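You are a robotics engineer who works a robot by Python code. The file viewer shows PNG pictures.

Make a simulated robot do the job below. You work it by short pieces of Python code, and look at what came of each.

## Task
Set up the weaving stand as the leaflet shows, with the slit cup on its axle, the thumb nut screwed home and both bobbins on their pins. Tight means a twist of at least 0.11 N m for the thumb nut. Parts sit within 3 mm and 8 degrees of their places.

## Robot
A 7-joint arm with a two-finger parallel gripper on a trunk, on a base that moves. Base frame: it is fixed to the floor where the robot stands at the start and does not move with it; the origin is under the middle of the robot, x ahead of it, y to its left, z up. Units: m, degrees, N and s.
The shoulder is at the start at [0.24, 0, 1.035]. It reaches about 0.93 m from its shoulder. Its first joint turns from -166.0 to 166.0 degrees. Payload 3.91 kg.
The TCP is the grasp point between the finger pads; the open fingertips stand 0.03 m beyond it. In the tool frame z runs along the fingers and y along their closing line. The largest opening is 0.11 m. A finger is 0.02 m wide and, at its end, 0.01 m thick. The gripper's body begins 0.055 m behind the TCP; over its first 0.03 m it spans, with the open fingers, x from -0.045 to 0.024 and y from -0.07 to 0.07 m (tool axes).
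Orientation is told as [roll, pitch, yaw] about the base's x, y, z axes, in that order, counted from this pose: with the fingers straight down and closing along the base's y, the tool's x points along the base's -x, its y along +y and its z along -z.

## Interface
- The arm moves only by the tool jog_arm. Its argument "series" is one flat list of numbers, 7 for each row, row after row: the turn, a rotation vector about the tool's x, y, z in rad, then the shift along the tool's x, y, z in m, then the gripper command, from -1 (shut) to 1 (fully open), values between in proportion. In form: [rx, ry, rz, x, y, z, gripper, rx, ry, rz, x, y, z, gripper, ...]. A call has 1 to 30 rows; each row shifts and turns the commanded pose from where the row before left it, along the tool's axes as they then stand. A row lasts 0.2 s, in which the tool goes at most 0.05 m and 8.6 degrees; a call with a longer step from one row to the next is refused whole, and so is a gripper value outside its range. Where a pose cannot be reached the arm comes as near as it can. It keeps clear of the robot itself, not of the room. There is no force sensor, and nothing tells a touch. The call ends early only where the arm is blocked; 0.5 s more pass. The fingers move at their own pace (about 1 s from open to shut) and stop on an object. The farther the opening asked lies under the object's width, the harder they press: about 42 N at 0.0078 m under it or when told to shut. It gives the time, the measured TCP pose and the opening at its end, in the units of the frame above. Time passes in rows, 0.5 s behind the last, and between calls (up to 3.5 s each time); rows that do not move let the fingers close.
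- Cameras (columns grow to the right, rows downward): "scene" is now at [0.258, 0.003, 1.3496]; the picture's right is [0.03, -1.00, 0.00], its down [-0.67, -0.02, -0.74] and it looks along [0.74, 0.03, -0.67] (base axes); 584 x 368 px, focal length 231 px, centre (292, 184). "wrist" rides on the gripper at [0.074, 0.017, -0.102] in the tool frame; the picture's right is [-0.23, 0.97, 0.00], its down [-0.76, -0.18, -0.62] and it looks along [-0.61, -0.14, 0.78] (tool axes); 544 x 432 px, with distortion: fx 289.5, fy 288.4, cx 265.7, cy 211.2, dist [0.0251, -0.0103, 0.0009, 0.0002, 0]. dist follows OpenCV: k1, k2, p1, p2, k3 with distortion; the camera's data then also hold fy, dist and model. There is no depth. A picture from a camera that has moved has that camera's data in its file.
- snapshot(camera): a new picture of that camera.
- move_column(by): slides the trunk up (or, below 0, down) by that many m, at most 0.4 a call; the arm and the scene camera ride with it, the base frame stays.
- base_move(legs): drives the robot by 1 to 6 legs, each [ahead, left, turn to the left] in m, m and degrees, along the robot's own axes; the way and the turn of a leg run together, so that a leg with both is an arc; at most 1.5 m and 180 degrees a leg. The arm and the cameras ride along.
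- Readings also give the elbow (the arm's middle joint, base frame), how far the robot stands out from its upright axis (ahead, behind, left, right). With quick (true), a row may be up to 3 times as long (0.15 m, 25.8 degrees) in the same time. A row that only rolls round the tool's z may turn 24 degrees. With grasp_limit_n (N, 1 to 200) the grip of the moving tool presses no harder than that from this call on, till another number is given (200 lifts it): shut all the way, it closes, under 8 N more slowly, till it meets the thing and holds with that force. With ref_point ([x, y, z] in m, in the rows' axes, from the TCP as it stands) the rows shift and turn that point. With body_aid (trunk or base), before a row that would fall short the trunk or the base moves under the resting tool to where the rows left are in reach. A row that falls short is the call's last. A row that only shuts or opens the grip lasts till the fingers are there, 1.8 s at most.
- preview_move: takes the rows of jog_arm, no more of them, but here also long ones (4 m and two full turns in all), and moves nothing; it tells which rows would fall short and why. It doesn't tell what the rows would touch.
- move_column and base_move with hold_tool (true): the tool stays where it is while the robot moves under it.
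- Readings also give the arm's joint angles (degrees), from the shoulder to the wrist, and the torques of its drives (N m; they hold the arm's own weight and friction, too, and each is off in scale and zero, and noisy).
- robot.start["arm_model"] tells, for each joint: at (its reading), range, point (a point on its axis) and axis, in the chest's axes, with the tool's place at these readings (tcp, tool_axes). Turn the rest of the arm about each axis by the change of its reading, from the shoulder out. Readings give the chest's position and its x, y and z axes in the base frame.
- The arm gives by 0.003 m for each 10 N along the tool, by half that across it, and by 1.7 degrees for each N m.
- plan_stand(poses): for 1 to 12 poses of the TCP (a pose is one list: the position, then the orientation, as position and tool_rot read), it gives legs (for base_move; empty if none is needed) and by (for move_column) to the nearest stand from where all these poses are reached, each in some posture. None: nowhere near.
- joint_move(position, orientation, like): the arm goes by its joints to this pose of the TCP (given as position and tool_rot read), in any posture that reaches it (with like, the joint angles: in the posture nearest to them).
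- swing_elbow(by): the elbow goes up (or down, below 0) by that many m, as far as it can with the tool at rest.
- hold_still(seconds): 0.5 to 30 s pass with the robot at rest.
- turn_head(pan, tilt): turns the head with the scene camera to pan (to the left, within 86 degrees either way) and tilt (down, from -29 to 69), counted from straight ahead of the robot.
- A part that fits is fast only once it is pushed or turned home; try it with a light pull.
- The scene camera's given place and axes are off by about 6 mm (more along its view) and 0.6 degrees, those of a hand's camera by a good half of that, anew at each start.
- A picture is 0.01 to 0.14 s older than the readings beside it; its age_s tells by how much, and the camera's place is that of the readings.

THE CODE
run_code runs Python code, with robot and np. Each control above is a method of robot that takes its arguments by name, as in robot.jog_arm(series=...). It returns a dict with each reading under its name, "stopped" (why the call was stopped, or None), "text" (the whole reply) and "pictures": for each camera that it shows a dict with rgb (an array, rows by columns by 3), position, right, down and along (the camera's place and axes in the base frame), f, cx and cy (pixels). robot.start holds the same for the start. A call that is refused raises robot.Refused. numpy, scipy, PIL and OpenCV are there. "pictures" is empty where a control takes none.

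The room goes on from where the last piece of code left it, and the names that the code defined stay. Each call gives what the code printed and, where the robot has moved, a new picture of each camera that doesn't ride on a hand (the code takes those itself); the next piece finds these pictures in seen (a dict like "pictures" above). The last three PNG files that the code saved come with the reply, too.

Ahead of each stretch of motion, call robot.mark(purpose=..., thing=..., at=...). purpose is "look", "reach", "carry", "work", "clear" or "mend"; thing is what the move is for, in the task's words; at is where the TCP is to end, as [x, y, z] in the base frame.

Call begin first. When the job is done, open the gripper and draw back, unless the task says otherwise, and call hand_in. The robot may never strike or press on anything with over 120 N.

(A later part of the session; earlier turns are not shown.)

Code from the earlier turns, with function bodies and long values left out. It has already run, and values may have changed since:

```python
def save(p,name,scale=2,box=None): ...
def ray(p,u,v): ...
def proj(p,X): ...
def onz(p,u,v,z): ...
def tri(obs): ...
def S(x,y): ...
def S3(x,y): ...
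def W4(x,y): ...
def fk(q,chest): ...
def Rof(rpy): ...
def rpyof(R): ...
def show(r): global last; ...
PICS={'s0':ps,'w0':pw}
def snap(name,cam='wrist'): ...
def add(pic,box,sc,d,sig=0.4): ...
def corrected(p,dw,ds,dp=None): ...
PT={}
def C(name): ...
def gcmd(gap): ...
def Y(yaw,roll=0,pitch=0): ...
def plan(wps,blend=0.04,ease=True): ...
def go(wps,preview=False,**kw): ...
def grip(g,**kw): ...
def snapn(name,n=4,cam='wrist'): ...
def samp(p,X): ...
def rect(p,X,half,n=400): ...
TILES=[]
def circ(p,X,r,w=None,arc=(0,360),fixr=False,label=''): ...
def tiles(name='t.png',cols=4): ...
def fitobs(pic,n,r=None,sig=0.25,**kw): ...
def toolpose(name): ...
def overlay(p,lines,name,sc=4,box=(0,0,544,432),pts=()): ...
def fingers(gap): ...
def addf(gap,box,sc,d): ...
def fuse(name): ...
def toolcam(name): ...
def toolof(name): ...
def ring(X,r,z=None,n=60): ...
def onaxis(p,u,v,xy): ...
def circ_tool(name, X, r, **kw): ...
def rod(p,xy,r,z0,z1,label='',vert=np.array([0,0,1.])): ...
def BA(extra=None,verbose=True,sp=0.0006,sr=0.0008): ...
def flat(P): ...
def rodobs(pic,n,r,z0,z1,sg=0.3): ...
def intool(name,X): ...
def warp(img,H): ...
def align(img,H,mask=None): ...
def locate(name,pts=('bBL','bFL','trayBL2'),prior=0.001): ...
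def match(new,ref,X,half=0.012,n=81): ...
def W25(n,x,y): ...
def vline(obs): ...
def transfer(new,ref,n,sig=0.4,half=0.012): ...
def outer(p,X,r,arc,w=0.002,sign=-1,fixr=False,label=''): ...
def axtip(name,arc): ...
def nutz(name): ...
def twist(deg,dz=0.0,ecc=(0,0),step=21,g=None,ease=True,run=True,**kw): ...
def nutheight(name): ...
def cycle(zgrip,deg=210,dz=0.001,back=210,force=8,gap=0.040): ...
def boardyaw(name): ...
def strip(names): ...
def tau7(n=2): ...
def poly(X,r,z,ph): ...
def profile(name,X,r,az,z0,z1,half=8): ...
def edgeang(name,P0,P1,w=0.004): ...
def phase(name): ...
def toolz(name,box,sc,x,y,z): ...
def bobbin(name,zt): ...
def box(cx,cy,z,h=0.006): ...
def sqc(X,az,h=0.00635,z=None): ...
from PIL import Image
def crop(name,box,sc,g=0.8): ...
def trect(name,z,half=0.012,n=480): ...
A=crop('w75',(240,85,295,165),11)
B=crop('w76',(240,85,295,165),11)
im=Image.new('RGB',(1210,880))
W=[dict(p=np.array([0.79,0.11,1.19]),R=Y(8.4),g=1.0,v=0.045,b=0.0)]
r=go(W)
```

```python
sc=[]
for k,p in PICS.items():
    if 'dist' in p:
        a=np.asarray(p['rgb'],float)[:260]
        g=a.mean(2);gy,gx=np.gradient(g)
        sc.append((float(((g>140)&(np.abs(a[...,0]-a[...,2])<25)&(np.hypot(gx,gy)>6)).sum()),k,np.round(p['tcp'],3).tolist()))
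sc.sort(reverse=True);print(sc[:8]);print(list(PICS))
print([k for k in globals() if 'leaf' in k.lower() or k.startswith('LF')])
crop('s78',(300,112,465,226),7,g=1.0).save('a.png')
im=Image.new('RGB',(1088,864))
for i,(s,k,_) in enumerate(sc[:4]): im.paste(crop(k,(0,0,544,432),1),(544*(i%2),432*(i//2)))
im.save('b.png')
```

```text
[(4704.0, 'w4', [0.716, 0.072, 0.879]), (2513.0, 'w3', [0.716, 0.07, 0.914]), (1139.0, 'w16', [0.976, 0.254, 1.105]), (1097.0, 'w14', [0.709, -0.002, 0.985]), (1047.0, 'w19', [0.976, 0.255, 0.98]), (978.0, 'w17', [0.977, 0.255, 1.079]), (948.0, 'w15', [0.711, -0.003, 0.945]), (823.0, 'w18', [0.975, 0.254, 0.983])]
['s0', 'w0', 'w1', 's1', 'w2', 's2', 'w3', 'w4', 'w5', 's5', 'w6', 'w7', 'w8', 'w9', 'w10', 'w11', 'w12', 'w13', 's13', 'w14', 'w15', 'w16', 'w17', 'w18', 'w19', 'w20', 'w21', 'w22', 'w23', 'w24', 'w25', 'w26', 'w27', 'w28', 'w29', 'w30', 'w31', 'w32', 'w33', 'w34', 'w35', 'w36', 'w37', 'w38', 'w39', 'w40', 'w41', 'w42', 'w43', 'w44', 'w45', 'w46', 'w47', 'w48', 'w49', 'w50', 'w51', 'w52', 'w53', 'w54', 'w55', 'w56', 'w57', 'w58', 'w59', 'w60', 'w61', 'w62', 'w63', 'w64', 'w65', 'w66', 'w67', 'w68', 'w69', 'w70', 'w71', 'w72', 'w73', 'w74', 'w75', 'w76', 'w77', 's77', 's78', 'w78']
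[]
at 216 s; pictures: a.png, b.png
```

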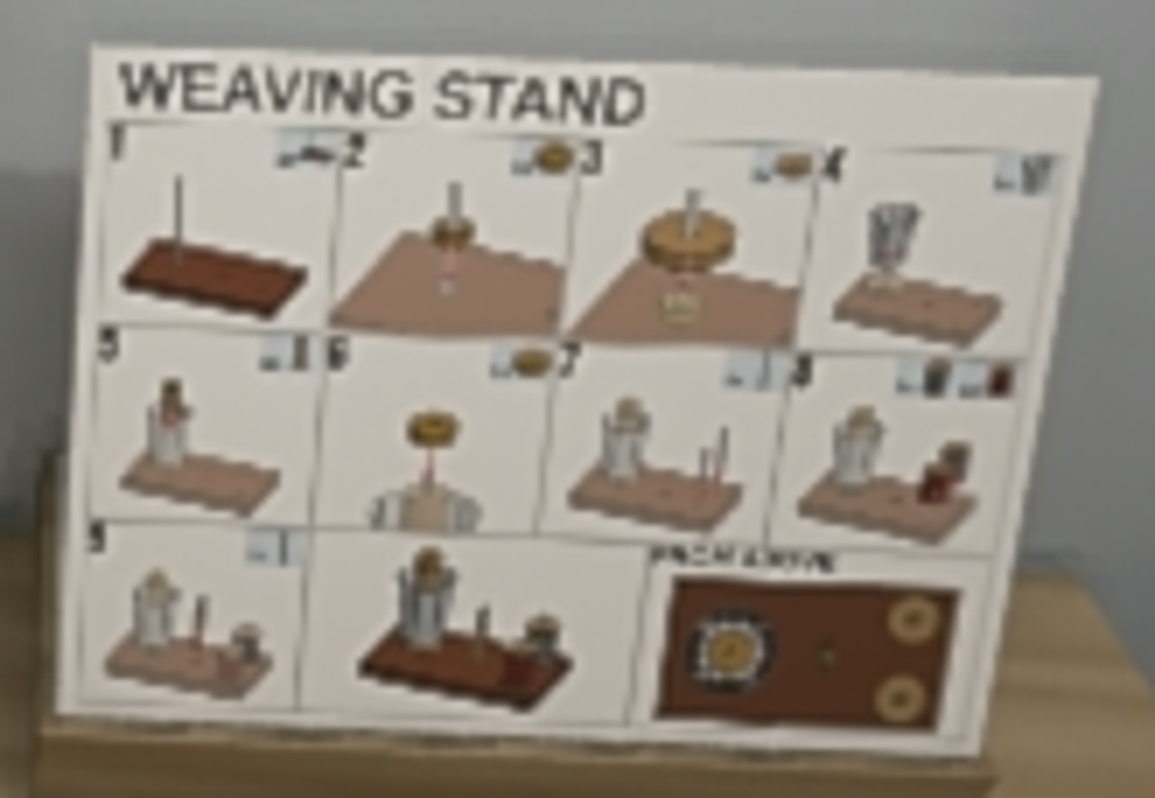

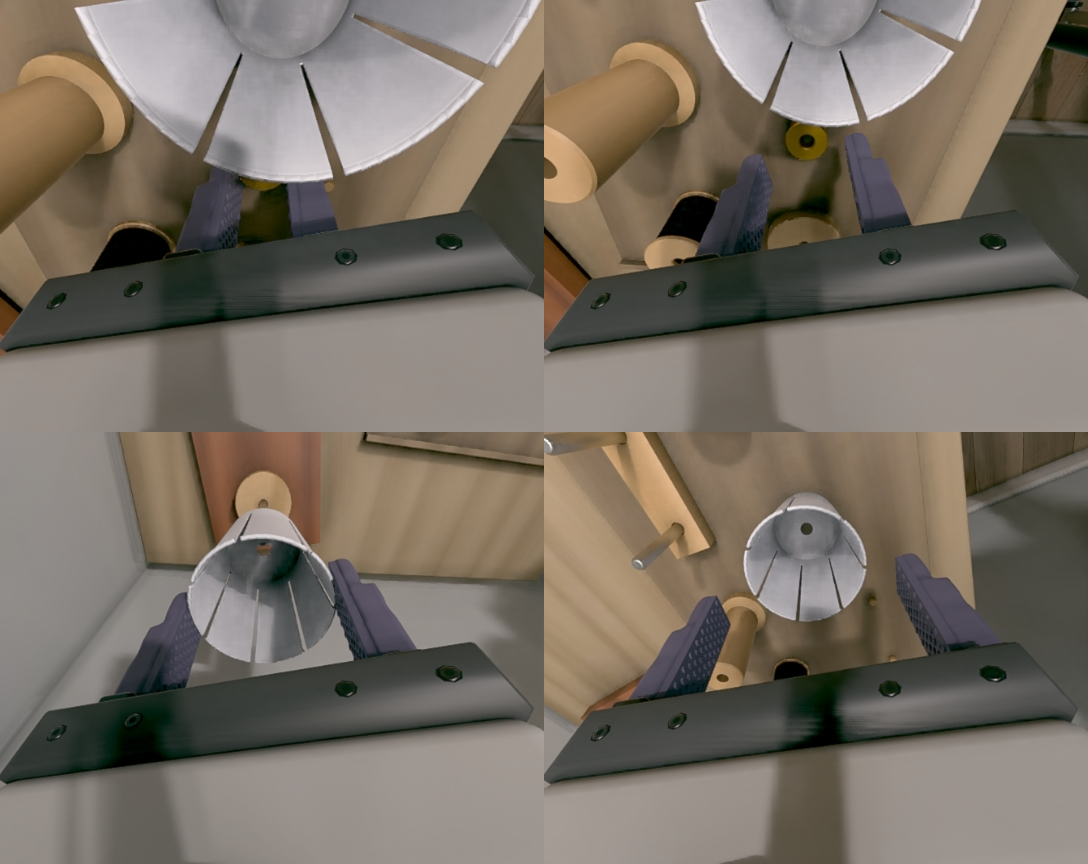

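Request:
hand_in()

```text
Handed in.
```

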